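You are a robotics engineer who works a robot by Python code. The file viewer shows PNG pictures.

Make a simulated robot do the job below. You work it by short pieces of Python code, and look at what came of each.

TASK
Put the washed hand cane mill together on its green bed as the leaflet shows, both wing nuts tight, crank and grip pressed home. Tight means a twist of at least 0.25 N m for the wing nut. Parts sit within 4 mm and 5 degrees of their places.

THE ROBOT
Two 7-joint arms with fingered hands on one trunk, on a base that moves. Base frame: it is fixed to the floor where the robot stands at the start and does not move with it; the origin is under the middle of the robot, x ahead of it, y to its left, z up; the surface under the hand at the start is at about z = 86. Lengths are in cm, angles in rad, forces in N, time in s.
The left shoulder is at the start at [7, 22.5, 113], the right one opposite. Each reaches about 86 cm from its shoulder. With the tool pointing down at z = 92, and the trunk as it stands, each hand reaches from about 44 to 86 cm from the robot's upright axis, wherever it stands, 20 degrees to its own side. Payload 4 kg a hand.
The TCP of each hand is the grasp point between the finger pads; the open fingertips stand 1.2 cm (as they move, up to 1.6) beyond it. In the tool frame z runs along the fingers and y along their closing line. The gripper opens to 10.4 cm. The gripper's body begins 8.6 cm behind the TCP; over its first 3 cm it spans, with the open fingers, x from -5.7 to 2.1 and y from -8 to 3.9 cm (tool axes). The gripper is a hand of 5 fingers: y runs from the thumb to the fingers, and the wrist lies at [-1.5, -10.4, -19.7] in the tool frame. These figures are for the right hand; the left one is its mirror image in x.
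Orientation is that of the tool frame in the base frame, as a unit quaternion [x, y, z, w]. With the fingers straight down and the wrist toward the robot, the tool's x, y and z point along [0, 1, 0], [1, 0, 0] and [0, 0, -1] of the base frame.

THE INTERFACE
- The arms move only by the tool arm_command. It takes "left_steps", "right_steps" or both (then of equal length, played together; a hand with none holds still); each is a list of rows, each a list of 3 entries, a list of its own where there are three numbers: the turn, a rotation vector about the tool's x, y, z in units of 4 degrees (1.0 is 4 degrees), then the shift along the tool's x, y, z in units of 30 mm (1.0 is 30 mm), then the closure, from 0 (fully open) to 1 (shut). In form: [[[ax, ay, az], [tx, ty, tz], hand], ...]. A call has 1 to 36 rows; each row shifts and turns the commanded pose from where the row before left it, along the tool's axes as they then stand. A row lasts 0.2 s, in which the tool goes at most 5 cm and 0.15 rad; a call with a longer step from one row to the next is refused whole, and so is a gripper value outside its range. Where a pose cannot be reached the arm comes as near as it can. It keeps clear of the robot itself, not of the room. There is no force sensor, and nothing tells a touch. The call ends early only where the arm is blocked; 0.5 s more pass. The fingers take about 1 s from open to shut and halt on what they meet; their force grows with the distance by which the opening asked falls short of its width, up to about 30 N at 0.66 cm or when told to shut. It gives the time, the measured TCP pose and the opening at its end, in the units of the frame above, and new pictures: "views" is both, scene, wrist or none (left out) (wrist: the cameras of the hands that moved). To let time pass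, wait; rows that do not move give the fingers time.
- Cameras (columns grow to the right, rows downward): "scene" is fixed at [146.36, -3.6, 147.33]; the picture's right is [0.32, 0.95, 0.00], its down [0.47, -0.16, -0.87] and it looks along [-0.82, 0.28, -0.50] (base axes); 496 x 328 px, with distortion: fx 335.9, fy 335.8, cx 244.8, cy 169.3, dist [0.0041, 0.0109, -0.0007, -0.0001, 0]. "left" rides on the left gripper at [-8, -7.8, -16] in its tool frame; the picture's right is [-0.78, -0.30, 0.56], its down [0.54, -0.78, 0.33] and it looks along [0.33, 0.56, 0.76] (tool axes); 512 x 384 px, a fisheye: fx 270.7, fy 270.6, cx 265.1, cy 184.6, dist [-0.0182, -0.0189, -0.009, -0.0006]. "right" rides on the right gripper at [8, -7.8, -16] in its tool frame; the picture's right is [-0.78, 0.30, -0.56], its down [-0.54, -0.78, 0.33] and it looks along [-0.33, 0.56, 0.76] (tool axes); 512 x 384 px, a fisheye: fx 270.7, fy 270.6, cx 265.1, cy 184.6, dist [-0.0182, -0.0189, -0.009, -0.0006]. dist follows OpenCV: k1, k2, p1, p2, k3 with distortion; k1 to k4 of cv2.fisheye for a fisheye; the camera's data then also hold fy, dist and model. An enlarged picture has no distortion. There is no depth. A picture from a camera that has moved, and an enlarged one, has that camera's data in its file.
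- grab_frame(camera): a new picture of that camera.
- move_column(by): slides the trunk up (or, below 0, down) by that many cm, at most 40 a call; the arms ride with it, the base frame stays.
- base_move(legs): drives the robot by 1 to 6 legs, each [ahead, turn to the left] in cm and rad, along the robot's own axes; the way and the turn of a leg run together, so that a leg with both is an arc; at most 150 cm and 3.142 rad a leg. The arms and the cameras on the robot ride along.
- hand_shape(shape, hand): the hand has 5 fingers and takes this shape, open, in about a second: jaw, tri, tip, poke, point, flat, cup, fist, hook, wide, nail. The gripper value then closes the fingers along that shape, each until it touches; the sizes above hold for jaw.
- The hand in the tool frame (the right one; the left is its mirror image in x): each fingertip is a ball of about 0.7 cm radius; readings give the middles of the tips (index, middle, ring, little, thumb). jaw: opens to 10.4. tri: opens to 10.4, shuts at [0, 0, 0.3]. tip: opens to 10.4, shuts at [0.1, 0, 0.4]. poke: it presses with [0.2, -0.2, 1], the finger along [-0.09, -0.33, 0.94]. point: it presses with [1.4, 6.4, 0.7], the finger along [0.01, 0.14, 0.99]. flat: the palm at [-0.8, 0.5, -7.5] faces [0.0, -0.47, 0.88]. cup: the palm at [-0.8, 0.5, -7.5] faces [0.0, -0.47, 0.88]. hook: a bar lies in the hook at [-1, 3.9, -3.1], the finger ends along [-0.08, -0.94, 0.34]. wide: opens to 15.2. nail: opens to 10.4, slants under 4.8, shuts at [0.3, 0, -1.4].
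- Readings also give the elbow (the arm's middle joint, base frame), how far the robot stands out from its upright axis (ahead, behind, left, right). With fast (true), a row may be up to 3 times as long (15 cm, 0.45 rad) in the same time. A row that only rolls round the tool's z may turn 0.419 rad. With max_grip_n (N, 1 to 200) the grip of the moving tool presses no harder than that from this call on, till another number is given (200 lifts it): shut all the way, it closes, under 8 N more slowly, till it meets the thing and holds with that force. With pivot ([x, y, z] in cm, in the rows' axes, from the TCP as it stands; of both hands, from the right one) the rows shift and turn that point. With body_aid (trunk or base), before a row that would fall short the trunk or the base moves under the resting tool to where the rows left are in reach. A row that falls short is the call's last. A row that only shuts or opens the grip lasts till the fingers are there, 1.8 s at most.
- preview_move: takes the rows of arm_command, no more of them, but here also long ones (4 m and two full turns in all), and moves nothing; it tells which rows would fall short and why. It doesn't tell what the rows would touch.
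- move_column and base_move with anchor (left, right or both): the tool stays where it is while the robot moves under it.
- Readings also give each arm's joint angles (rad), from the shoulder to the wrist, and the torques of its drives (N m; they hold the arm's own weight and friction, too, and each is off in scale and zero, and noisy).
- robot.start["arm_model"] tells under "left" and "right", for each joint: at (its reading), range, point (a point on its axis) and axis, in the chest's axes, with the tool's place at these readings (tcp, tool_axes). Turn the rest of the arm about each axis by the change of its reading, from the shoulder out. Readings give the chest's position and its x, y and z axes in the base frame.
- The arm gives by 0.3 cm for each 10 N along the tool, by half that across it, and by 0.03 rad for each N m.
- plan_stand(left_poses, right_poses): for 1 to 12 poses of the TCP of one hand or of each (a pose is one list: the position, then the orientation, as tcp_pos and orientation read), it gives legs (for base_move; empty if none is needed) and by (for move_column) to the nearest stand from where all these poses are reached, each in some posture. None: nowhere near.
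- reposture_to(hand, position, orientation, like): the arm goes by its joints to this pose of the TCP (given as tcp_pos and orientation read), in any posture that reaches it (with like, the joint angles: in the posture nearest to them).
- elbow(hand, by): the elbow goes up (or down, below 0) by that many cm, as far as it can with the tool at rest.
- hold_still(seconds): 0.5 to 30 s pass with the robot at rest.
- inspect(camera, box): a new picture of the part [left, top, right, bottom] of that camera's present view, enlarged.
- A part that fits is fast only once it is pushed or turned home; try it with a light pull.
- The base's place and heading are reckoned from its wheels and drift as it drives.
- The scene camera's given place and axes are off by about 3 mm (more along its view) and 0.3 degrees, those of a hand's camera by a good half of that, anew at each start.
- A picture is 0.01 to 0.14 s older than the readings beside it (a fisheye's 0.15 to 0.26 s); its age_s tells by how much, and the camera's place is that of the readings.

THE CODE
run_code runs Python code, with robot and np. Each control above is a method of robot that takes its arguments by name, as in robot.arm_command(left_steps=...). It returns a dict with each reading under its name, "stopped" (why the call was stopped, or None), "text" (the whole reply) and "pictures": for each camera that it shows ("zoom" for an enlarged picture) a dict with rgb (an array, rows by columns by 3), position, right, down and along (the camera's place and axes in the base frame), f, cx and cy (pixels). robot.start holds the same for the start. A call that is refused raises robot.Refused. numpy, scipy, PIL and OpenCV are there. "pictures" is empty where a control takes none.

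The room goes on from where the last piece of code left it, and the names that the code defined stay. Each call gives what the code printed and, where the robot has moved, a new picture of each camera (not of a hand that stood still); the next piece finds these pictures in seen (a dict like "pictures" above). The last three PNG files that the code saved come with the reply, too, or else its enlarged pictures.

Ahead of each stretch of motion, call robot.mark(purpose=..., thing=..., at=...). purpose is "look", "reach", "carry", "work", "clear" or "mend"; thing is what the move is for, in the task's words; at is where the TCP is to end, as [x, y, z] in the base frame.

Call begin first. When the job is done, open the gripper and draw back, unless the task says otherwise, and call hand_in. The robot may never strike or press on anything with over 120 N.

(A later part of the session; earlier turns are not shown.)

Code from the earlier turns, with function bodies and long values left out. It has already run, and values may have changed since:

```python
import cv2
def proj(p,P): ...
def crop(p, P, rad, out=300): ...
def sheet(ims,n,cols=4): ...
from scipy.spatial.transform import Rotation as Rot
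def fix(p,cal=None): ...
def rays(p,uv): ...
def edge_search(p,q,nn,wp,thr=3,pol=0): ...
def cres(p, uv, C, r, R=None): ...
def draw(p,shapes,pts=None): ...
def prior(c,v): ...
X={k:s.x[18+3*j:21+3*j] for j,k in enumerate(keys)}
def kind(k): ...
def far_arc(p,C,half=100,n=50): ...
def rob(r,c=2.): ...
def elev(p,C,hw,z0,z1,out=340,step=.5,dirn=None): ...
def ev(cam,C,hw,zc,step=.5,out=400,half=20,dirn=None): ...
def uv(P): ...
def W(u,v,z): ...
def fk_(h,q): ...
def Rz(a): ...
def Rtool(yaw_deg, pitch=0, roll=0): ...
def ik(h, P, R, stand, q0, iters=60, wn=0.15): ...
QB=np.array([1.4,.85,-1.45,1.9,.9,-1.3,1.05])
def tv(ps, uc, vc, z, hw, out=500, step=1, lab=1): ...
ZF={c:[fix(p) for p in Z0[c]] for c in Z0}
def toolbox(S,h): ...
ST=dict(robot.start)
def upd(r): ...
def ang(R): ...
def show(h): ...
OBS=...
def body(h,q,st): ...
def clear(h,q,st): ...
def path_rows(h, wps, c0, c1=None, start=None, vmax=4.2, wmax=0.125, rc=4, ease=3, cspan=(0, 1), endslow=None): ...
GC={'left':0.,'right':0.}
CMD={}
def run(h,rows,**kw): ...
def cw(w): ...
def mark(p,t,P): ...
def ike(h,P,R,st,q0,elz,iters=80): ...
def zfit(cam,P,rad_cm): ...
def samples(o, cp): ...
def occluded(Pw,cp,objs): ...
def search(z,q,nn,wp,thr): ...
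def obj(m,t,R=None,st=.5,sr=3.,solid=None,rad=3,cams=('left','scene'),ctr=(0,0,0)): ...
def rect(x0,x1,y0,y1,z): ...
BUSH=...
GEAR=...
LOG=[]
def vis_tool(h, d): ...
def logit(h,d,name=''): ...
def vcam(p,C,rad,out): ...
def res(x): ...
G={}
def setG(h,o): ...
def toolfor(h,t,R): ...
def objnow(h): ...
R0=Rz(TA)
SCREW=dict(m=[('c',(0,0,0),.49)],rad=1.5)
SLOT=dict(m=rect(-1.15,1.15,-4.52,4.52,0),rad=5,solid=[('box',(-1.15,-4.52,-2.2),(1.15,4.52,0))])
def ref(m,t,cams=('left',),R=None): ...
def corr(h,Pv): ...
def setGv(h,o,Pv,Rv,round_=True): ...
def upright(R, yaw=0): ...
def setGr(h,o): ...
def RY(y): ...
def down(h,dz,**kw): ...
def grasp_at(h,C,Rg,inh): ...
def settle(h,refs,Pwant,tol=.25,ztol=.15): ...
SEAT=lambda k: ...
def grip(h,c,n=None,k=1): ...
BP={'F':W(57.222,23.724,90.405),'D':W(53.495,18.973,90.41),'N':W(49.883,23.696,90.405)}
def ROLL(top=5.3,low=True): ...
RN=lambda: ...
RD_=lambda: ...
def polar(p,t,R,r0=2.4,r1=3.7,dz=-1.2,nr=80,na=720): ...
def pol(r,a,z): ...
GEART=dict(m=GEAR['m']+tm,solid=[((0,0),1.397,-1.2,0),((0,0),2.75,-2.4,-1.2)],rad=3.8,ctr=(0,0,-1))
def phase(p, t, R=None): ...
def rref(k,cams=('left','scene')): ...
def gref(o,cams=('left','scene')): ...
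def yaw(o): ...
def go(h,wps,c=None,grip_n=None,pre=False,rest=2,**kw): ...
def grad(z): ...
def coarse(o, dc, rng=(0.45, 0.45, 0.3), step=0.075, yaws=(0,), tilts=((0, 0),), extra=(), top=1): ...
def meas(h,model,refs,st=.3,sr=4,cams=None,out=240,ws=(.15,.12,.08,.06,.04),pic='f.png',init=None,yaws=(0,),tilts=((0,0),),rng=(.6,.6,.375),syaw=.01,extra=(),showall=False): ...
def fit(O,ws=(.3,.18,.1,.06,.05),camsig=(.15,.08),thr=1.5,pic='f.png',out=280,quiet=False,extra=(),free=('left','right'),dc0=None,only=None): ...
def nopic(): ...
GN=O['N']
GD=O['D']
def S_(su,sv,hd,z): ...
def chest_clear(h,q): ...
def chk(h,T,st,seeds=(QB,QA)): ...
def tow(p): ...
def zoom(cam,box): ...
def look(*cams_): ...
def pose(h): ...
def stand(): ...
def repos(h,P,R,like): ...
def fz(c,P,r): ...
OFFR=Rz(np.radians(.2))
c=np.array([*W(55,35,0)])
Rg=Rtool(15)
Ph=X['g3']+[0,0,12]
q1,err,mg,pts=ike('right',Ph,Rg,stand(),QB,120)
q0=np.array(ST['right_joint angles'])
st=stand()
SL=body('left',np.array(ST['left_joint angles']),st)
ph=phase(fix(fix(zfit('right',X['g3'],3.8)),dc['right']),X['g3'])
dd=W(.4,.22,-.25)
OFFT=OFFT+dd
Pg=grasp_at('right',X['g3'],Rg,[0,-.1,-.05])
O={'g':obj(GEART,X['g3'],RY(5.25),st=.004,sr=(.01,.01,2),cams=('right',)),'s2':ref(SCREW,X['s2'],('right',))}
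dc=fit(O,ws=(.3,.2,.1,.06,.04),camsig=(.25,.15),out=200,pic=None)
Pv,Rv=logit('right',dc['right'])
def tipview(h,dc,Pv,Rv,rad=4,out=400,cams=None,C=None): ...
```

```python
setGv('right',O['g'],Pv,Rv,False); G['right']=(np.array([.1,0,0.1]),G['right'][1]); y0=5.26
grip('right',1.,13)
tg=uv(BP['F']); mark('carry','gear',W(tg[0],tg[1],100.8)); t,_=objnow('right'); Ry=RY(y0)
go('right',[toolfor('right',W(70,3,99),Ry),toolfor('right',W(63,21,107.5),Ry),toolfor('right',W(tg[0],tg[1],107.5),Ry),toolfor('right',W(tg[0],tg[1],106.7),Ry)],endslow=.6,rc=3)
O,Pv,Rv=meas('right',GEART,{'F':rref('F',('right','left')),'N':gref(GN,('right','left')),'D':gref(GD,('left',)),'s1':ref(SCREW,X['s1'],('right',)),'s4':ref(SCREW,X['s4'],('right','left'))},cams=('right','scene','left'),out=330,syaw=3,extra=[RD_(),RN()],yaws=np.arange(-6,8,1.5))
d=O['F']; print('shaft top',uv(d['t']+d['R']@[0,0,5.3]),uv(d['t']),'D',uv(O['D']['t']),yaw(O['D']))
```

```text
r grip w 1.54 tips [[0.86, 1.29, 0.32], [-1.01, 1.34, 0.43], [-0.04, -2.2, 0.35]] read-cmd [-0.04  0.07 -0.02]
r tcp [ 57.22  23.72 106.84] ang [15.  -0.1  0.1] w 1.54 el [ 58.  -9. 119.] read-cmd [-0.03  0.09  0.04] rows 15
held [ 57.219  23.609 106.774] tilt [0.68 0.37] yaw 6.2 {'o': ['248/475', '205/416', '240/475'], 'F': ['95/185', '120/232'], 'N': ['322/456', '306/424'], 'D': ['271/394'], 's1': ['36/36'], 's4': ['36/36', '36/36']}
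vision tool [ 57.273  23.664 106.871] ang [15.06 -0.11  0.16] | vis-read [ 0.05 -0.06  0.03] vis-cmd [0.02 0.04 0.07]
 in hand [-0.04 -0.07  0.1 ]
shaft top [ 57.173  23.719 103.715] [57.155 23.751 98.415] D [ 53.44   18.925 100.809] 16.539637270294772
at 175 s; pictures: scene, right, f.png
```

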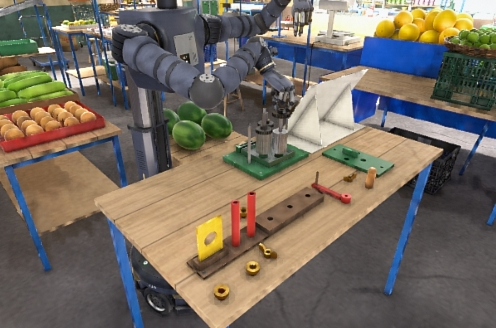

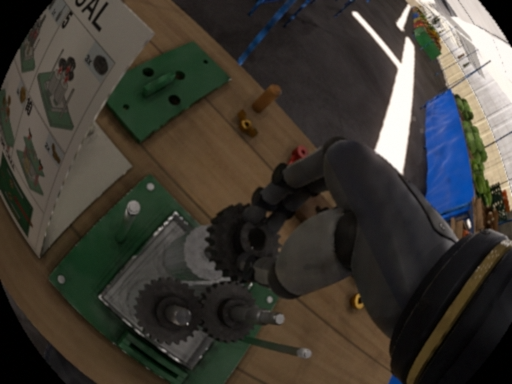

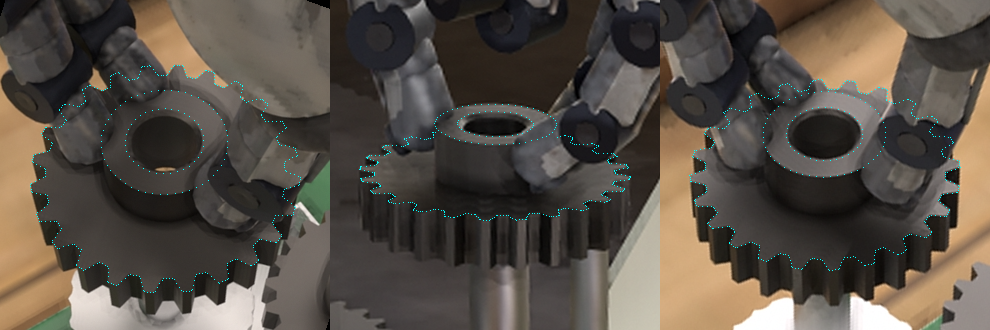

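```python
o=O['o']; P,R=CMD['right']; G['right']=(R.T@(o['t']-P),R.T@o['R']); Ry=RY(5.57); tu,tv_=57.17,23.73
go('right',[toolfor('right',W(tu,tv_,106.4),Ry),toolfor('right',W(tu,tv_,100.85),Ry)],vmax=1.3,rc=.1,wmax=.1,ease=3)
O,Pv,Rv=meas('right',GEART,{'N':gref(GN,('right',)),'s1':ref(SCREW,X['s1'],('right',)),'s4':ref(SCREW,X['s4'],('right',))},out=330,syaw=3,extra=[RD_(),RN()],yaws=(-1.5,0,1.5),rng=(.3,.3,.9))
```

```text
r tcp [ 57.24  23.79 100.93] ang [14.5  0.5 -0. ] w 1.54 el [ 56. -10. 116.] read-cmd [0.04 0.04 0.05] rows 9
held [ 57.195  23.733 100.895] tilt [0.39 0.67] yaw 4.9 {'o': ['229/475', '165/415'], 'N': ['307/453'], 's1': ['36/36'], 's4': ['36/36']}
vision tool [ 57.298  23.675 100.993] ang [14.46  0.39 -0.1 ] | vis-read [ 0.06 -0.11  0.06] vis-cmd [ 0.1  -0.07  0.12]
 in hand [ 0.08 -0.09  0.1 ]
at 177 s; pictures: scene, right, f.png
```

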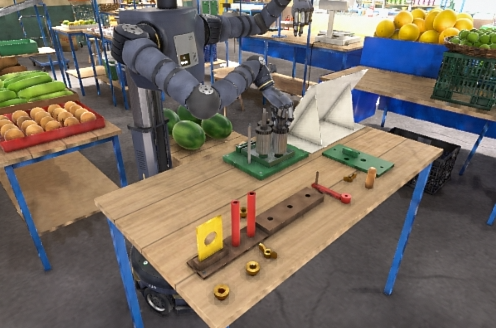

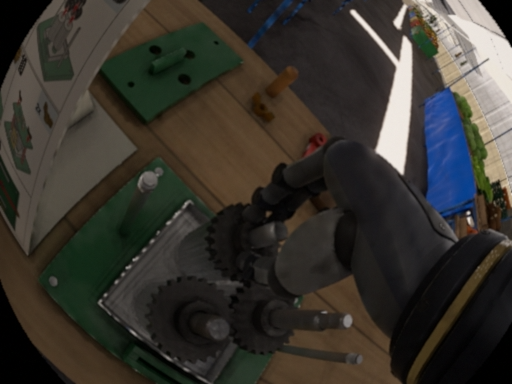

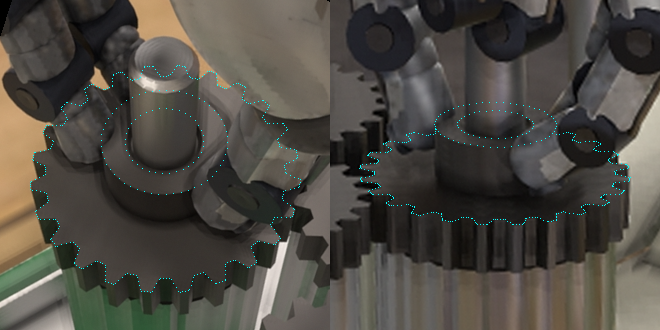

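```python
mark('clear','gear',CMD['right'][0]+[0,0,6])
grip('right',cw(3.8))
P,R=CMD['right']; Rg=Rtool(0); X['yel']=W(81.5,-27.88,98.55)
Pg=grasp_at('right',X['yel'],Rg,[0,-.3,-.8]); mark('reach','yellow plate',Pg)
go('right',[(np.r_[P[:2],106.5],R),(W(67,19,108),R),(np.r_[Pg[:2],105],Rg),(Pg,Rg)],c=cw(3.2),endslow=.5,rc=2.5)
def YEL(H=11.65,t=.25):
    m=[]
    for x,n in((-t,(-1,0,0)),(t,(1,0,0))):
        m+=[('l',(x,-3.5,-.1),(x,-3.5,-H+.1),n),('l',(x,3.5,-.1),(x,3.5,-H+.1),n),('l',(x,-3.4,-H),(x,3.4,-H),n),('l',(-x,-3.4,0),(-x,3.4,0),n)]
        m+=[('l',(-x,-3.5,-.1),(-x,-3.5,-H+.1),None),('l',(-x,3.5,-.1),(-x,3.5,-H+.1),None)][:0]
        a=np.radians(np.arange(0,361,20)); m+=[('l',(x,1.9*np.cos(p),-5.1+1.9*np.sin(p)),(x,1.9*np.cos(q),-5.1+1.9*np.sin(q)),n) for p,q in zip(a,a[1:])]
    return dict(m=m,rad=7.5,ctr=(0,0,-5.8))
look('right','scene')
YR=dict(t=W(81.5,-27.88,88.55),R=R0,solid=[('box',(-1.2,-4.5,-2.4),(1.2,4.5,0))])
TUBE=dict(m=[('c',(0,0,0),1.048),('s',(0,0),1.048,-13,-.2),('c',(0,0,-13.2),1.048,'near')],solid=[((0,0),1.048,-13.2,0)],rad=7.5,ctr=(0,0,-6.5))
O={'y':obj(YEL(),X['yel'],st=.1,sr=1,cams=('right','scene')),'u1':obj(TUBE,X['u1'],st=.02,sr=.3,cams=('right','scene')),'u2':obj(TUBE,X['u2'],st=.1,sr=.3,cams=('right','scene')),'b2':ref(BUSH,X['b2'],('right',)),'n':obj(GEART,W(57.17,23.73,100.8),RY(5.3),st=(.05,.05,.2),sr=(.3,.3,2),cams=('scene',))}
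dc=fit(O,ws=(.3,.2,.1,.06,.04),camsig=(.25,.15),out=350,extra=[YR],only=['y','u2']); Pv,Rv=logit('right',dc['right']); print(Rv.T@(O['y']['t']-Pv))
```

```text
r grip w 3.78 tips [[0.87, 2.6, 0.47], [-0.77, 2.52, 0.43], [-0.01, -2.77, 0.34]] read-cmd [-0.    0.02  0.05]
r tcp [ 81.89 -27.95  97.74] ang [ 0.2  0.  -0.3] w 3.22 el [ 44. -42. 125.] read-cmd [ 0.09 -0.07 -0.01] rows 24
y [ 81.508 -27.917  98.628] tilt [ 0.15 -0.14] yaw 0.14 {'right': '111/232', 'scene': '107/232'}
u1 [ 81.484 -14.419 100.111] tilt [ 0.04 -0.06] yaw -0.0 {'right': '72/139', 'scene': '119/139'}
u2 [ 81.5   -19.94  100.129] tilt [-0.14 -0.08] yaw -0.0 {'right': '116/139', 'scene': '109/139'}
b2 {'right': '141/145'} n [ 57.153  23.705 100.799] tilt [0.02 0.05] yaw 4.84 {'scene': '257/410'}
 cam right [0.22 0.03 0.01] [ 0.09 -0.07 -0.08]
vision tool [ 81.997 -27.921  97.894] ang [ 0.28  0.22 -0.21] | vis-read [0.1  0.03 0.15] vis-cmd [ 0.2  -0.04  0.14]
[ 0.003 -0.486 -0.736]
at 183 s; pictures: scene, right, f.png
```

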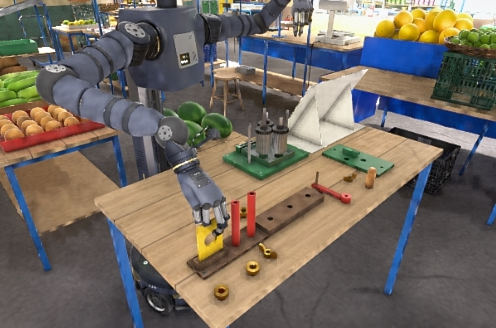

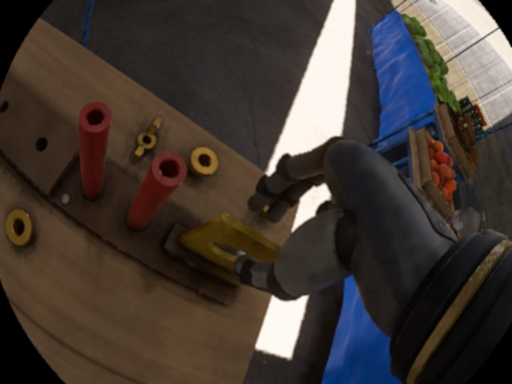

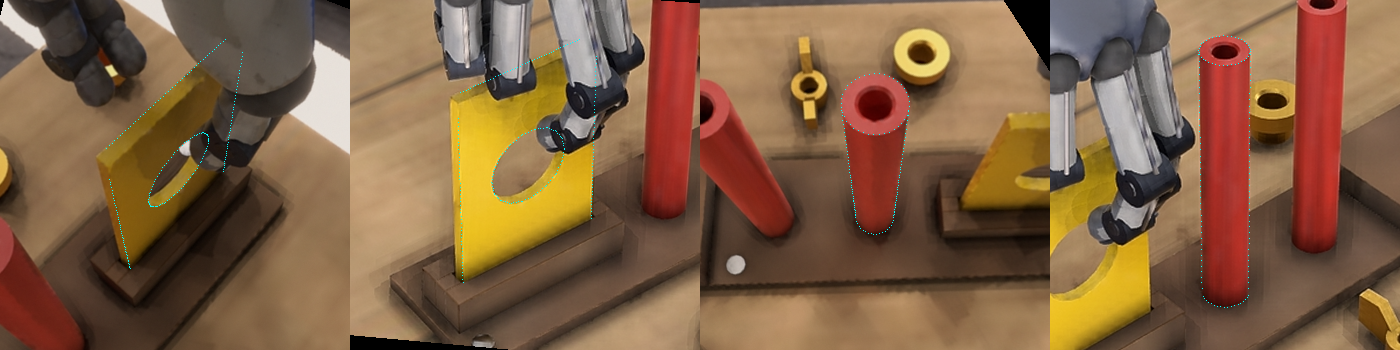

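```python
GF=O['n']; o=O['y']; P,R=CMD['right']; G['right']=(R.T@(o['t']-P),R.T@o['R'])
grip('right',1.,12)
mark('carry','yellow plate',W(44.3,19,99))
down('right',-5,vmax=2)
O,Pv,Rv=meas('right',YEL(),{'u1':obj(TUBE,X['u1'],st=.01,sr=.1,cams=('right',)),'b2':ref(BUSH,X['b2'],('right',))},out=420,syaw=3,tilts=[(a,b) for a in(-6,-3,0,3,6) for b in(-2,0,2)],rng=(.45,.3,.3))
print(ST['right_fingertips'])
```

```text
r grip w 0.06 tips [[0.85, 0.61, 0.48], [-0.89, 0.68, 0.47], [-0.1, -1.08, 0.27]] read-cmd [ 0.11 -0.06  0.03]
r tcp [ 81.84 -27.89 102.75] ang [ 0.2  0.1 -0.1] w 0.0 el [ 44. -42. 126.] read-cmd [ 0.04 -0.01  0.  ] rows 8
held [ 81.865 -27.885 103.522] tilt [ 1.93 -0.34] yaw 2.3 {'o': ['102/290', '186/290'], 'u1': ['109/139'], 'b2': ['139/145']}
vision tool [ 81.817 -28.014 102.903] ang [0.34 0.63 0.33] | vis-read [-0.03 -0.12  0.15] vis-cmd [ 0.02 -0.13  0.15]
 in hand [ 0.13  0.06 -0.62]
[[0.78, 0.59, 0.42], [-0.87, 0.72, 0.27], [-2.47, -0.5, -6.46], [-3.69, -0.54, -6.96], [-0.12, -0.98, 0.28]]
at 187 s; pictures: scene, right, f.png
```

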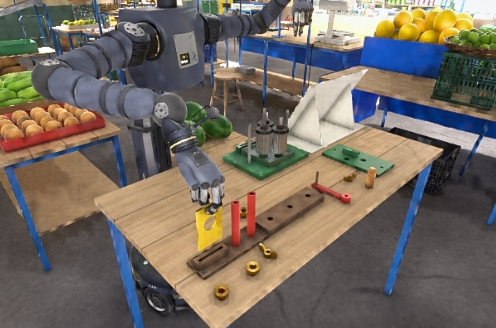

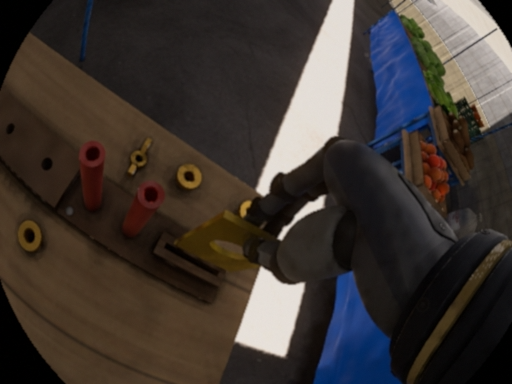

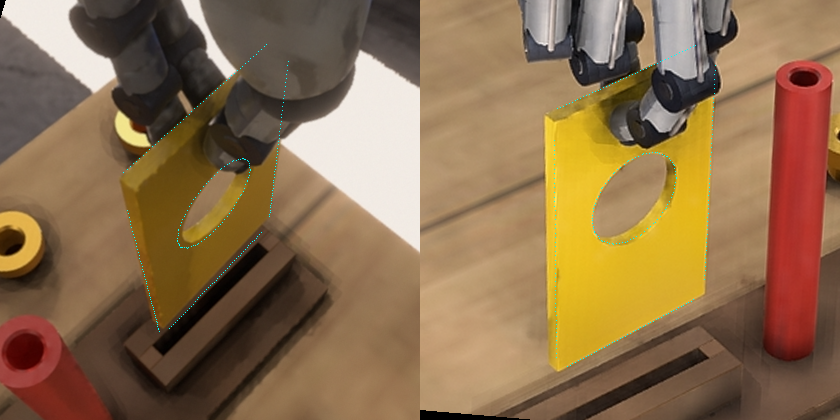

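```python
o=O['o']; G['right']=(Rv.T@(o['t']-Pv),Rv.T@o['R']); OBS.pop('yel')
wp=[toolfor('right',W(72,-22,104),RY(-8)),toolfor('right',W(53,0,104),RY(-30)),toolfor('right',W(45,8.5,104),RY(-25)),toolfor('right',W(44.05,19.03,103.7),R0),toolfor('right',W(44.05,19.03,102.5),R0)]
ps=go('right',wp,pre=True,vmax=3.8,rc=4)
q=np.array(ST['right_joint angles'])
for P,R in ps[4::2]+ps[-1:]:
    q,err,mg,pts=ik('right',P,R,stand(),q,iters=20); print(uv(P).round(0),round(err,1),clear('right',q,stand()),round(chest_clear('right',q)),q.round(2))
nopic()
```

```text
23 every row is in reach
[ 71. -21. 103.] 0.0 ('u2', np.float64(14.1)) 27 [ 0.96  1.52 -1.14  2.14  0.77 -1.21  1.34]
[ 66. -15. 103.] 0.0 ('u1', np.float64(17.9)) 21 [ 0.96  1.39 -1.15  2.32  0.68 -1.52  1.6 ]
[ 61. -10. 103.] 0.0 ('postR', np.float64(16.7)) 15 [ 1.05  1.17 -1.25  2.44  0.66 -1.86  1.85]
[ 56.  -4. 103.] 0.8 ('postR', np.float64(13.1)) 12 [ 1.42  0.89 -1.67  2.47  0.86 -2.01  2.33]
[ 52.   1. 103.] 0.0 ('postR', np.float64(9.9)) 10 [ 1.69  0.52 -1.93  2.44  1.18 -1.95  2.8 ]
[ 47.   7. 103.] 0.3 ('postR', np.float64(10.1)) 7 [ 1.8   0.19 -1.98  2.38  1.38 -1.84  3.  ]
[ 45.  12. 103.] 0.0 ('D', np.float64(10.6)) 5 [ 1.87  0.   -1.98  2.29  1.38 -1.74  2.92]
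[ 44.  18. 103.] 0.0 ('D', np.float64(9.3)) 6 [ 1.86 -0.07 -1.96  2.19  1.27 -1.7   2.7 ]
[ 44.  19. 102.] 0.0 ('N', np.float64(8.7)) 6 [ 1.8  -0.09 -1.97  2.16  1.19 -1.71  2.65]
[ 44.  19. 102.] 0.0 ('N', np.float64(8.7)) 6 [ 1.78 -0.08 -1.96  2.16  1.18 -1.73  2.65]
at 187 s; pictures: scene, f.png
```

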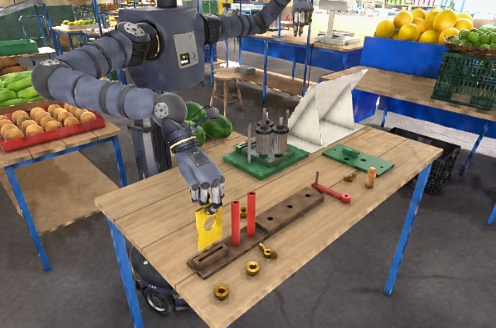

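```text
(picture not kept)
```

```python
def PB(y,p): return RY(y)@Rot.from_rotvec([0,np.radians(p),0]).as_matrix()
wp=[toolfor('right',W(72,-22,104),PB(-2,3)),toolfor('right',W(53,0,104),PB(-10,14)),toolfor('right',W(45,8.5,104),PB(-8,12)),toolfor('right',W(44.05,19.03,103.7),R0),toolfor('right',W(44.05,19.03,102.5),R0)]
def sim(h,ps,k=2):
    q=np.array(ST[h+'_joint angles']); worst=(9,0); cl=('',99)
    for P,R in ps:
        q,err,mg,pts=ik(h,P,R,stand(),q,iters=12,wn=.05); c=clear(h,q,stand())
        if mg.min()<worst[0]: worst=(round(mg.min(),2),mg.argmin()+1,uv(P).round(0))
        if c[1]<cl[1]: cl=(c[0],c[1],uv(P).round(0))
    print('min margin',worst,'min clearance',cl,'end q',q.round(2),'el',uv(pts[3]).round(0))
ps=go('right',wp,pre=True,vmax=3.8,rc=4); sim('right',ps); print(ang(wp[1][1])); nopic()
```

```text
22 every row is in reach
min margin (np.float64(0.0), np.int64(6), array([ 51.,   2., 103.])) min clearance ('N', np.float64(8.7), array([ 44.,  19., 102.])) end q [ 1.55 -0.   -1.82  2.16  1.03 -1.96  2.52] el [ 56.  -1. 127.]
[-11.965 -11.209   1.862]
at 187 s; pictures: scene, f.png
```

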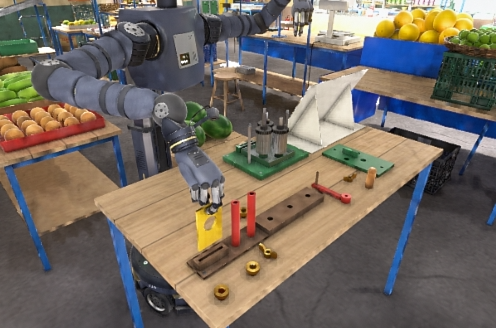

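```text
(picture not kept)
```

```python
wp=[toolfor('right',W(72,-22,104),PB(-4,2)),toolfor('right',W(53,0,104),PB(-18,8)),toolfor('right',W(45,8.5,104),PB(-14,7)),toolfor('right',W(44.05,19.03,103.7),R0),toolfor('right',W(44.05,19.03,102.5),R0)]
go('right',wp,vmax=3.6,rc=4,endslow=.6); print(ST['right_joint angles'])
SLOTP=W(44.05,19.03,90.3)
SLOT2=dict(m=SLOT['m']+rect(-.33,.33,-3.55,3.55,0),rad=5,solid=SLOT['solid'])
O,Pv,Rv=meas('right',YEL(),{'slot':ref(SLOT,SLOTP,('right','left')),'s4':ref(SCREW,X['s4'],('right','left')),'N':gref(GN,('right','left'))},cams=('right','scene','left'),out=420,syaw=3,tilts=[(a,b) for a in(-4,-2,0,2,4) for b in(-2,0,2)],rng=(.45,.3,.3),extra=[RD_(),RN()])
o=O['o']; print([uv(o['t']+o['R']@[0,y,-11.65]) for y in(-3.5,3.5)])
```

```text
r tcp [ 43.95  18.75 101.89] ang [-1.9  2.6 -0.3] w 0.0 el [ 56.  -1. 132.] read-cmd [-0.07 -0.14  0.01] rows 24
[1.707, -0.031, -1.881, 2.173, 1.147, -1.827, 2.588]
held [ 44.107  18.676 102.367] tilt [-0.06 -0.48] yaw -1.6 {'o': ['69/290', '94/290', '72/290'], 'slot': ['72/136', '62/136'], 's4': ['36/36', '36/36'], 'N': ['347/421', '312/424']}
vision tool [ 44.141  18.674 102.034] ang [-2.    2.43 -0.43] | vis-read [ 0.19 -0.08  0.14] vis-cmd [ 0.12 -0.22  0.15]
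 in hand [-0.   -0.02 -0.33]
[array([44.022, 15.275, 90.688]), array([44.216, 22.272, 90.747])]
at 191 s; pictures: scene, right, f.png
```

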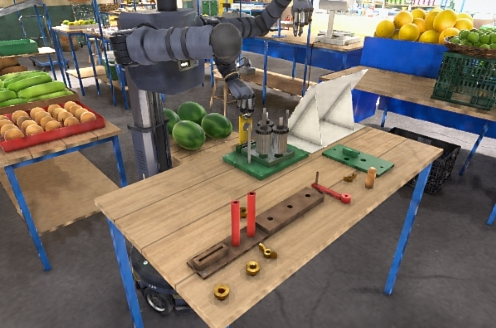

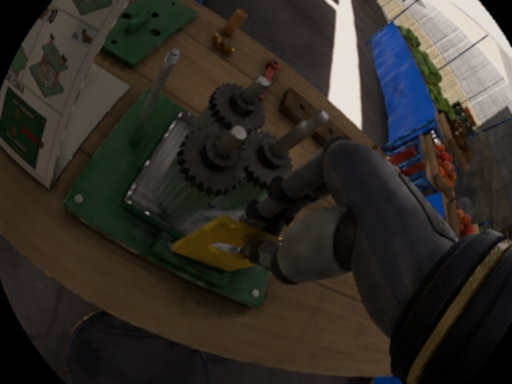

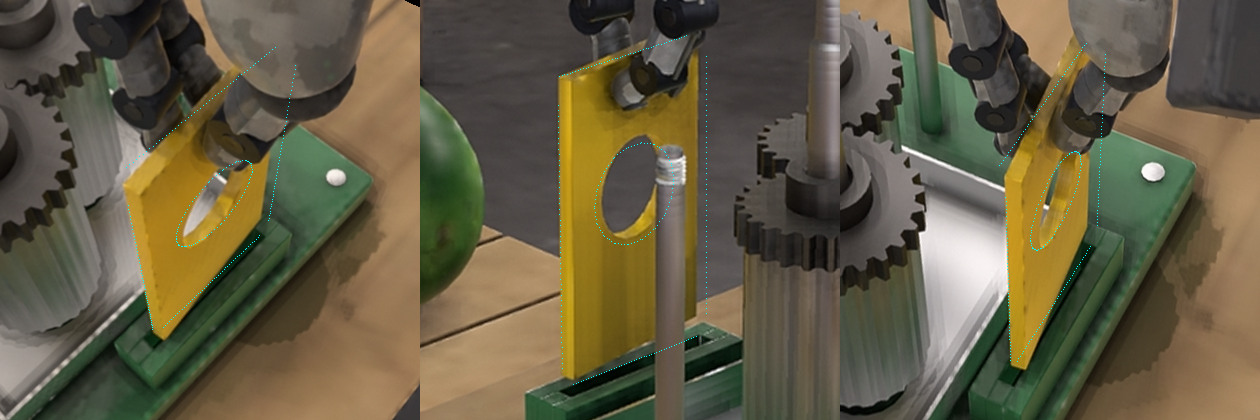

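```python
def yrefs(): return {'slot':ref(SLOT,SLOTP,('right','left')),'s4':ref(SCREW,X['s4'],('right','left')),'N':gref(GN,('right','left'))}
O,Pv,Rv=meas('right',YEL(),yrefs(),cams=('right','scene','left'),out=420,syaw=3,tilts=[(a,b) for a in(-2,0,2) for b in(-2,0,2)],yaws=(-3,3,6,9,12),rng=(.375,.45,.3),extra=[RD_(),RN()],ws=(.2,.15,.1,.06,.04))
o=O['o']; print([uv(o['t']+o['R']@[0,y,-11.65]) for y in(-3.5,3.5)],ST['right_fingertips'])
```

```text
held [ 44.113  18.668 102.708] tilt [ 0.34 -0.49] yaw 7.0 {'o': ['167/290', '172/290', '153/290'], 'slot': ['72/136', '62/136'], 's4': ['36/36', '36/36'], 'N': ['346/421', '312/423']}
vision tool [ 44.129  18.66  102.027] ang [-1.97  2.51 -0.37] | vis-read [ 0.18 -0.09  0.14] vis-cmd [ 0.11 -0.24  0.15]
 in hand [ 0.    0.01 -0.68]
[array([44.468, 15.293, 91.027]), array([43.618, 22.24 , 91.091])] [[1.11, 0.31, 0.42], [-1.06, 0.66, 0.38], [-2.52, -0.41, -6.46], [-3.69, -0.54, -6.96], [-0.12, -0.98, 0.28]]
at 191 s; pictures: f.png
```

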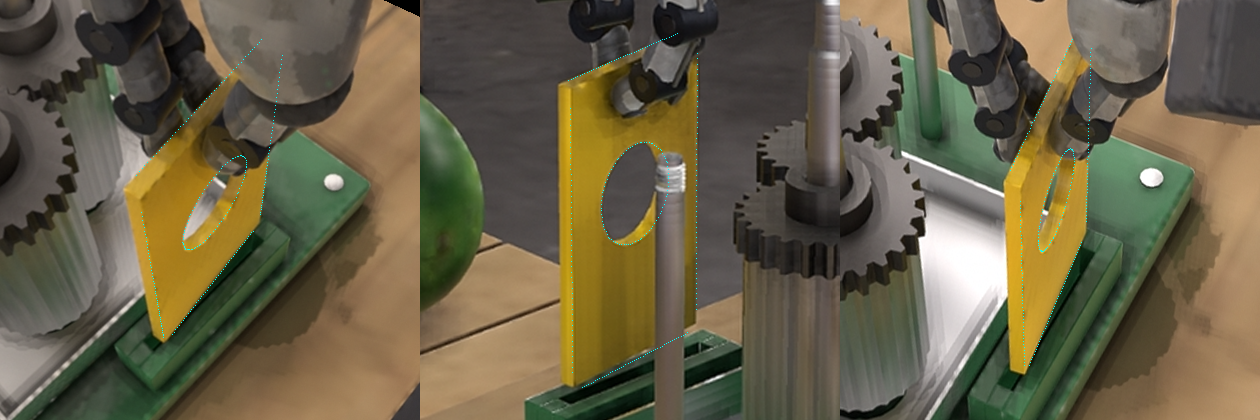

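```python
P,R=CMD['right']; G['right']=(R.T@(o['t']-P),R.T@o['R']); Ry=RY(-.8)
go('right',[toolfor('right',W(44.04,19.03,102.3),Ry),toolfor('right',W(44.04,19.03,100.3),Ry)],vmax=1.2,rc=.1,wmax=.12,ease=2)
O,Pv,Rv=meas('right',YEL(),yrefs(),cams=('right','scene','left'),out=420,syaw=3,tilts=[(a,b) for a in(-2,0,2) for b in(-2,0,2)],yaws=(-2,0,2,4),rng=(.3,.3,.45),extra=[RD_(),RN()],ws=(.2,.15,.1,.06,.04))
o=O['o']; print([uv(o['t']+o['R']@[0,y,-11.65]) for y in(-3.5,3.5)],ST['right_fingertips'])
```

```text
r tcp [43.98 19.39 99.67] ang [-9.7  2.8 -0.7] w 0.0 el [ 56.  -1. 125.] read-cmd [0.   0.12 0.2 ] rows 7
held [ 44.466  18.75  100.743] tilt [ 2.09 -0.99] yaw -1.8 {'o': ['59/237', '52/236', '65/237'], 'slot': ['76/136', '59/136'], 's4': ['36/36', '36/36'], 'N': ['338/419', '307/423']}
vision tool [44.148 19.319 99.676] ang [-9.7   3.05 -0.61] | vis-read [ 0.16 -0.07  0.01] vis-cmd [0.17 0.06 0.21]
 in hand [-0.51  0.47 -1.04]
[array([43.929, 15.452, 89.046]), array([44.154, 22.448, 89.158])] [[1.11, 0.31, 0.42], [-0.86, 0.69, 0.43], [-2.52, -0.41, -6.46], [-3.69, -0.54, -6.96], [-0.12, -0.98, 0.28]]
at 193 s; pictures: scene, right, f.png
```

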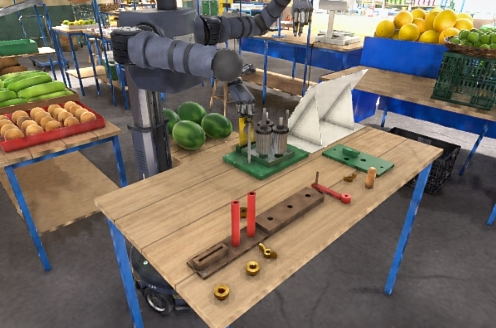

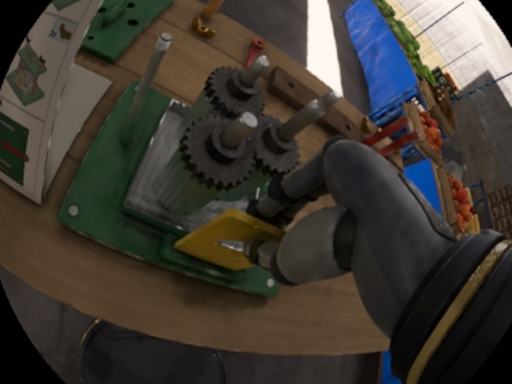

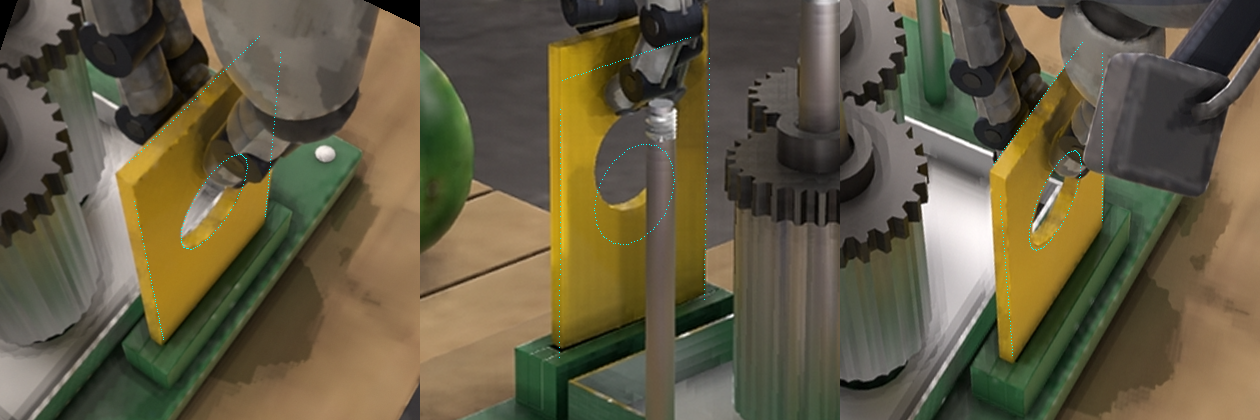

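```python
O,Pv,Rv=meas('right',YEL(),yrefs(),cams=('right','scene','left'),out=300,syaw=3,init=(W(44.15,19.1,101.9),R0),tilts=[(a,b) for a in(-2,0,2) for b in(-2,0,2)],yaws=(-4,-2,0,2,4),rng=(.375,.375,.3),extra=[RD_(),RN()],ws=(.2,.15,.1,.06,.04))
o=O['o']; print([uv(o['t']+o['R']@[0,y,-11.65]) for y in(-3.5,3.5)])
ims=[]
for c,P in(('right',W(44.05,22.5,90.4)),('left',W(44.05,22.5,90.4)),('left',W(44.05,15.5,90.4)),('scene',W(44.05,15.5,90.4)),('scene',W(44.05,22.5,90.4))):
    ims.append(crop(fix(zfit(c,P,1.8)),P,1.8,300))
sheet(ims,'g.png',5)
```

```text
held [ 44.022  19.129 101.877] tilt [ 0.29 -0.24] yaw -1.6 {'o': ['147/290', '130/274', '136/290'], 'slot': ['70/136', '60/136'], 's4': ['36/36', '36/36'], 'N': ['340/419', '303/423']}
vision tool [44.18  19.309 99.675] ang [-9.69  2.87 -0.58] | vis-read [ 0.2  -0.08  0.01] vis-cmd [0.2  0.05 0.21]
 in hand [-0.21 -0.01 -2.21]
[array([43.863, 15.678, 90.214]), array([44.062, 22.675, 90.241])]
at 193 s; pictures: f.png, g.png
```

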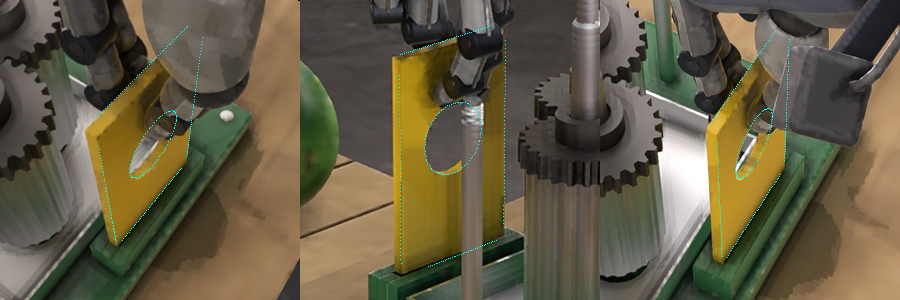

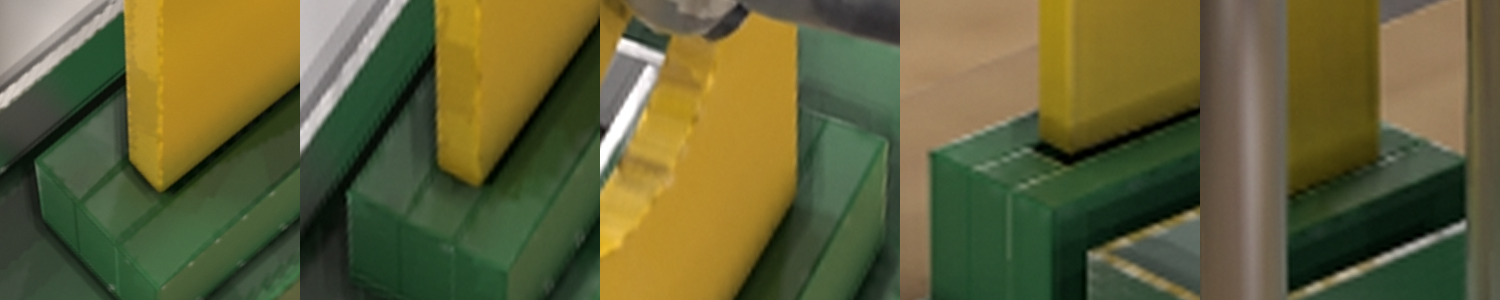

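```python
mark('mend','yellow plate',W(44.2,19,97.7))
P,R=CMD['right']; G['right']=(R.T@(o['t']-[0,0,.1]-P),R.T@o['R'])
go('right',[(P+[0,0,.35],R),toolfor('right',W(44.03,19.1,102.15),R0)],vmax=.6,rc=.1)
O,Pv,Rv=meas('right',YEL(),yrefs(),cams=('right','scene','left'),out=300,syaw=3,tilts=[(a,b) for a in(-1,1) for b in(-1,1)],yaws=(-2,0,2),rng=(.3,.3,.3),extra=[RD_(),RN()],ws=(.2,.15,.1,.06,.04))
o=O['o']; print([uv(o['t']+o['R']@[0,y,-11.65]) for y in(-3.5,3.5)])
ims=[]
for c,P in(('right',W(44.05,22.5,90.4)),('left',W(44.05,22.5,90.4)),('left',W(44.05,15.5,90.4)),('scene',W(44.05,15.5,90.4)),('scene',W(44.05,22.5,90.4))):
    ims.append(crop(fix(zfit(c,P,1.8)),P,1.8,300))
sheet(ims,'g.png',5)
```

```text
r tcp [44.03 19.22 99.86] ang [-8.1  3.  -1.2] w 0.0 el [ 56.  -0. 125.] read-cmd [ 0.03 -0.    0.02] rows 5
held [ 43.992  19.111 101.922] tilt [0.16 0.87] yaw -2.7 {'o': ['162/290', '144/290', '170/290'], 'slot': ['74/136', '63/136'], 's4': ['36/36', '36/36'], 'N': ['346/419', '309/424']}
vision tool [43.978 19.092 99.887] ang [-8.18  2.91 -1.35] | vis-read [-0.05 -0.13  0.03] vis-cmd [-0.02 -0.13  0.04]
 in hand [-0.01  0.12 -2.03]
[array([43.799, 15.438, 90.326]), array([44.123, 22.43 , 90.22 ])]
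at 194 s; pictures: scene, f.png, g.png
```

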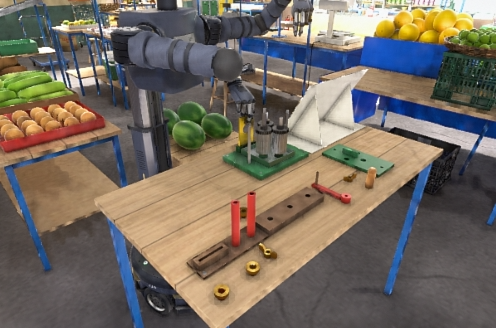

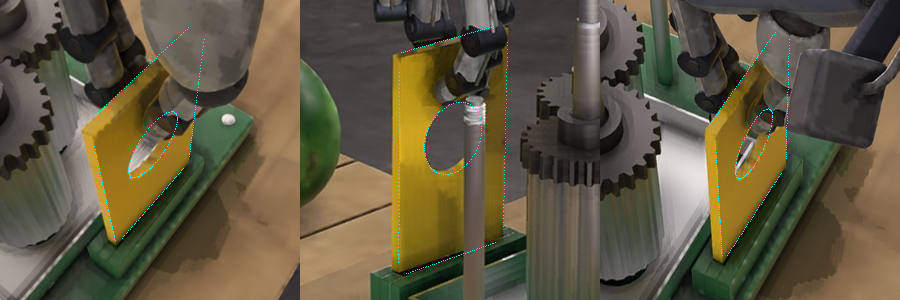

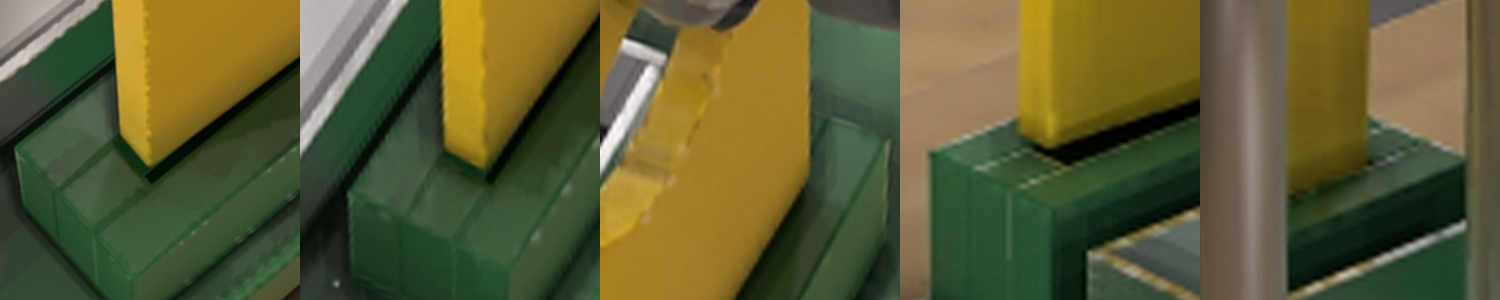

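```python
P,R=CMD['right']; G['right']=(R.T@(o['t']-P),R.T@o['R'])
go('right',[toolfor('right',W(44.03,19.03,102.1),R0)],vmax=.6,rc=.1)
def ycheck(**kw):
    global O,o,Pv,Rv
    O,Pv,Rv=meas('right',YEL(11.6),yrefs(),cams=('right','scene','left'),out=300,syaw=3,tilts=[(a,b) for a in(-1,1) for b in(-1,1)],yaws=(-2,0,2),extra=[RD_(),RN()],ws=(.2,.15,.1,.06,.04),pic=None,**{'rng':(.3,.3,.3),**kw})
    o=O['o']; print([uv(o['t']+o['R']@[0,y,-11.6]) for y in(-3.5,3.5)],ST['right_fingertips'])
    ims=[]
    for c,P in(('right',W(44.05,22.5,90.4)),('left',W(44.05,22.5,90.4)),('scene',W(44.05,15.5,90.4)),('scene',W(44.05,22.5,90.4))):
        ims.append(crop(fix(zfit(c,P,1.8)),P,1.8,300))
    sheet(ims,'f.png',4)
ycheck()
```

```text
r tcp [44.08 19.1  99.92] ang [-5.4  3.4  0. ] w 0.0 el [ 56.  -1. 126.] read-cmd [ 0.05 -0.08 -0.1 ] rows 4
held [ 44.082  19.066 102.071] tilt [ 0.52 -0.03] yaw -0.4 {'o': ['168/290', '148/290', '158/290'], 'slot': ['65/136', '65/136'], 's4': ['36/36', '36/36'], 'N': ['340/419', '307/425']}
vision tool [44.187 19.041 99.938] ang [-5.56  3.15 -0.09] | vis-read [ 0.1  -0.06  0.02] vis-cmd [ 0.15 -0.13 -0.08]
 in hand [ 0.02  0.01 -2.14]
[array([43.955, 15.572, 90.47 ]), array([44.   , 22.572, 90.473])] [[0.79, 0.49, 0.54], [-0.86, 0.69, 0.43], [-2.52, -0.41, -6.46], [-3.69, -0.54, -6.96], [-0.12, -0.98, 0.28]]
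at 195 s; pictures: scene, f.png
```

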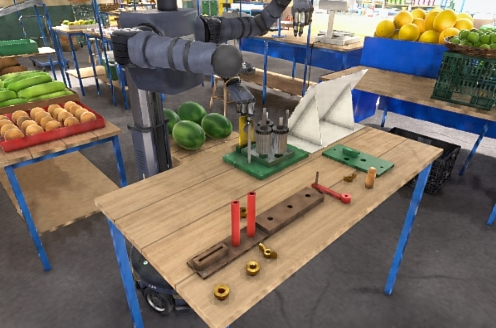

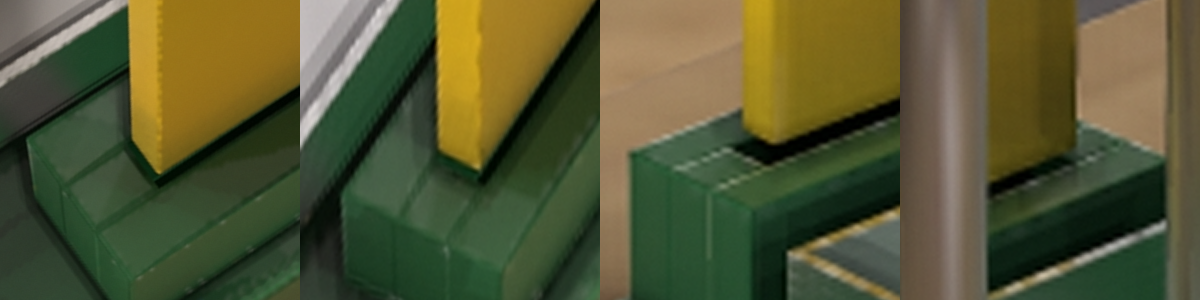

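```python
mark('carry','yellow plate',W(44.1,19,97.6))
P,R=CMD['right']; G['right']=(R.T@(o['t']-P),R.T@o['R'])
go('right',[(P+W(.04,-.02,-.65),R)],vmax=.4)
ycheck(rng=(.225,.225,.6))
```

```text
r tcp [43.97 19.27 99.74] ang [-5.4  3.5  0.2] w 0.0 el [ 56.  -1. 126.] read-cmd [-0.1   0.12  0.37] rows 6
held [ 43.982  19.052 101.841] tilt [-0.4  -0.39] yaw -0.3 {'o': ['159/290', '138/290', '160/290'], 'slot': ['67/136', '69/136'], 's4': ['36/36', '36/36'], 'N': ['341/420', '308/424']}
vision tool [43.939 19.022 99.744] ang [-5.58  3.41 -0.02] | vis-read [-0.04 -0.25  0.  ] vis-cmd [-0.13 -0.13  0.37]
 in hand [ 0.05  0.16 -2.09]
[array([44.046, 15.631, 90.218]), array([44.079, 22.63 , 90.266])] [[0.79, 0.49, 0.54], [-0.85, 0.66, 0.31], [-2.52, -0.41, -6.46], [-3.69, -0.54, -6.96], [0.01, -0.96, 0.28]]
at 197 s; pictures: scene, right, f.png
```

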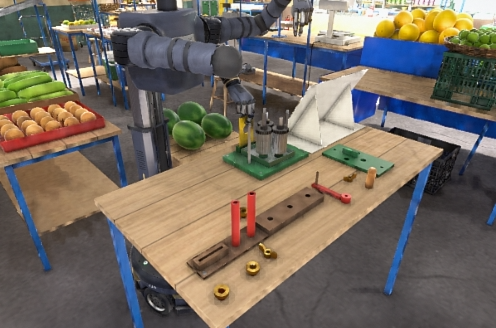

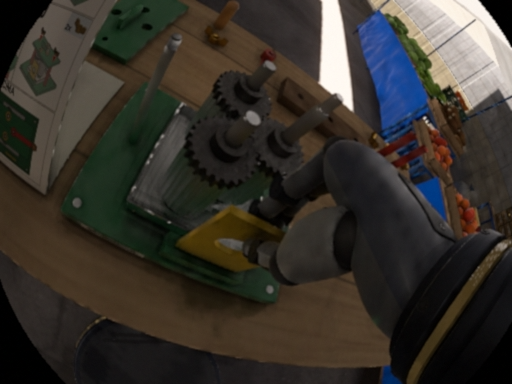

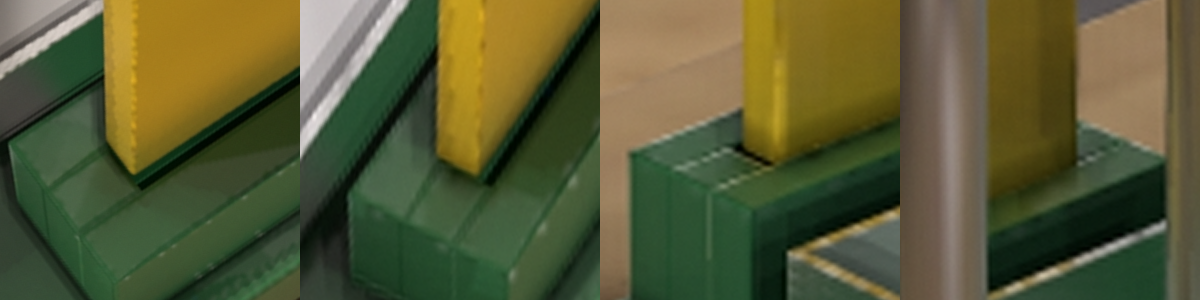

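```python
Lg=LOG[-1]; dcr=fit(yrefs(),ws=(.2,.1,.05),camsig=(.25,.15),quiet=True,pic=None,extra=[dict(t=o['t'],R=o['R'],solid=[('box',(-.3,-3.5,-11.6),(.3,3.5,0))]),RN()])
def fz(c,P,r): return fix(fix(zfit(c,P,r)),dcr.get(c,np.zeros(6)))
ims=[]
for vv in(22.5,15.5):
    P=W(44.03,vv,90.3)
    ims+=[tv(ZF['left'],44,vv,90.3,1.3,330,.25,.5)]+[tv(fz(c,P,2.5),44,vv,90.3,1.3,330,.25,.5) for c in('right','left','scene')]
sheet(ims,'f.png',4)
```

```text
at 197 s; pictures: f.png
```

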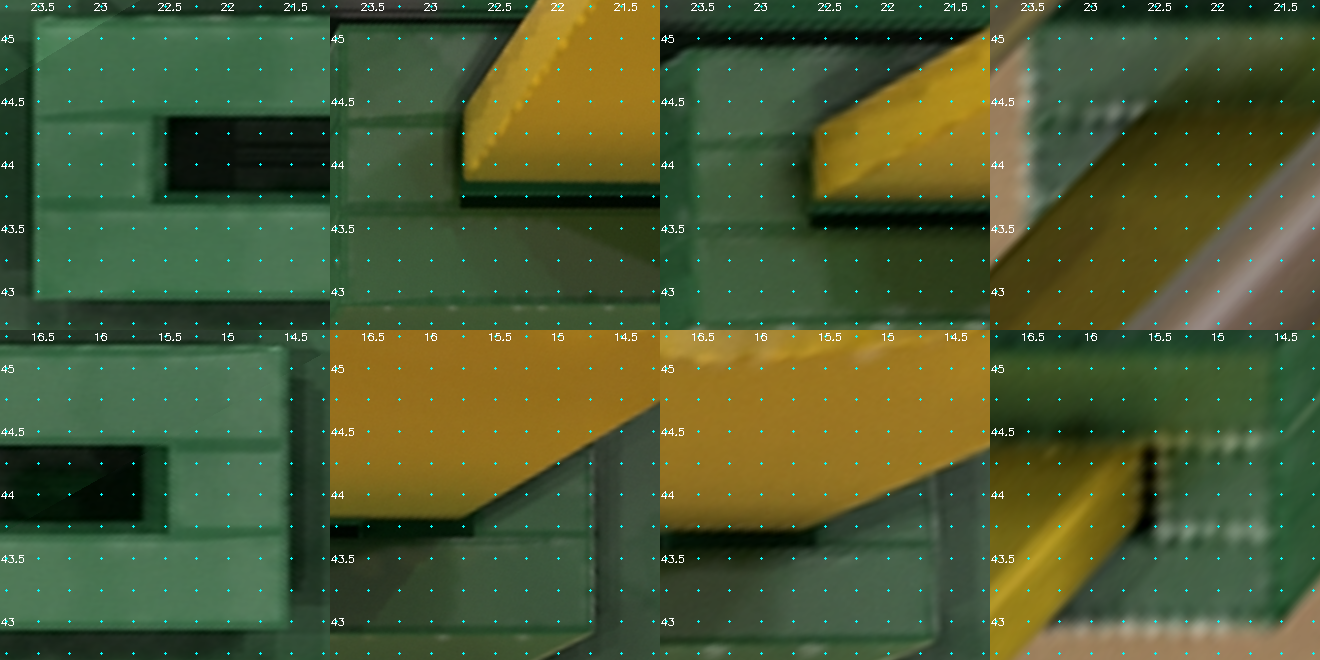

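```python
SLOT2=dict(m=rect(-1.11,1.11,-4.5,4.5,0)+rect(-.35,.35,-3.555,3.555,0),rad=5,solid=SLOT['solid'])
def yrefs(): return {'slot':ref(SLOT2,W(44.05,19.03,90.3),('right','left')),'s4':ref(SCREW,X['s4'],('right','left')),'N':gref(GN,('right','left'))}
def ycheck(init=None,**kw):
    global O,o,Pv,Rv
    M=YEL(11.6,.3); M['solid']=[('box',(-.3,-3.5,-11.6),(.3,3.5,0))]
    O,Pv,Rv=meas('right',M,yrefs(),cams=('right','scene','left'),out=300,syaw=3,tilts=[(0,0)],yaws=(-2,0,2),extra=[RD_(),RN()],ws=(.2,.15,.1,.06,.04),pic=None,init=init,**{'rng':(.3,.3,.3),**kw})
    o=O['o']; print([uv(o['t']+o['R']@[0,y,-11.6]) for y in(-3.5,3.5)])
    d=fit(yrefs(),ws=(.2,.1,.05),camsig=(.25,.15),quiet=True,pic=None,extra=[o,RN()])
    sheet([tv(fix(fix(zfit(c,W(44.03,vv,90.3),2.5)),d.get(c,np.zeros(6))),44,vv,90.3,1.3,300,.25,.5) for c,vv in(('right',22.5),('left',22.5),('right',15.5),('scene',15.5))],'f.png',4)
ycheck(init=(o['t'],o['R']))
P,R=CMD['right']; Rn=Rz(np.radians(.4))@R
go('right',[(P+W(0,0,.65),R),(P+W(-.13,-.02,.58),Rn)],vmax=.5,rc=.05)
ycheck(init=(o['t']+W(0,0,.15),o['R']))
```

```text
held [ 44.014  19.097 101.75 ] tilt [-0.82  0.08] yaw -0.3 {'o': ['101/240', '143/240', '120/240'], 'slot': ['118/143', '129/146'], 's4': ['36/36', '36/36'], 'N': ['339/420', '305/424']}
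vision tool [43.967 19.019 99.729] ang [-5.44  3.48  0.04] | vis-read [-0.01 -0.25 -0.01] vis-cmd [-0.11 -0.14  0.36]
 in hand [ 0.09  0.16 -2.01]
[array([44.163, 15.58 , 90.156]), array([44.199, 22.58 , 90.147])]
r tcp [44.1  19.08 99.98] ang [-5.   3.4  0.1] w 0.04 el [ 56.  -1. 126.] read-cmd [ 0.16 -0.05  0.03] rows 6
held [ 43.905  19.04  101.989] tilt [-1.76 -1.57] yaw 2.7 {'o': ['132/290', '125/290', '133/290'], 'slot': ['117/145', '132/148'], 's4': ['36/36', '36/36'], 'N': ['341/421', '316/424']}
vision tool [44.09  19.    99.906] ang [-4.89  3.41  0.15] | vis-read [-0.01 -0.08 -0.07] vis-cmd [ 0.15 -0.14 -0.05]
 in hand [ 0.04 -0.06 -2.09]
[array([44.431, 15.863, 90.308]), array([44.091, 22.852, 90.489])]
at 198 s; pictures: scene, f.png
```

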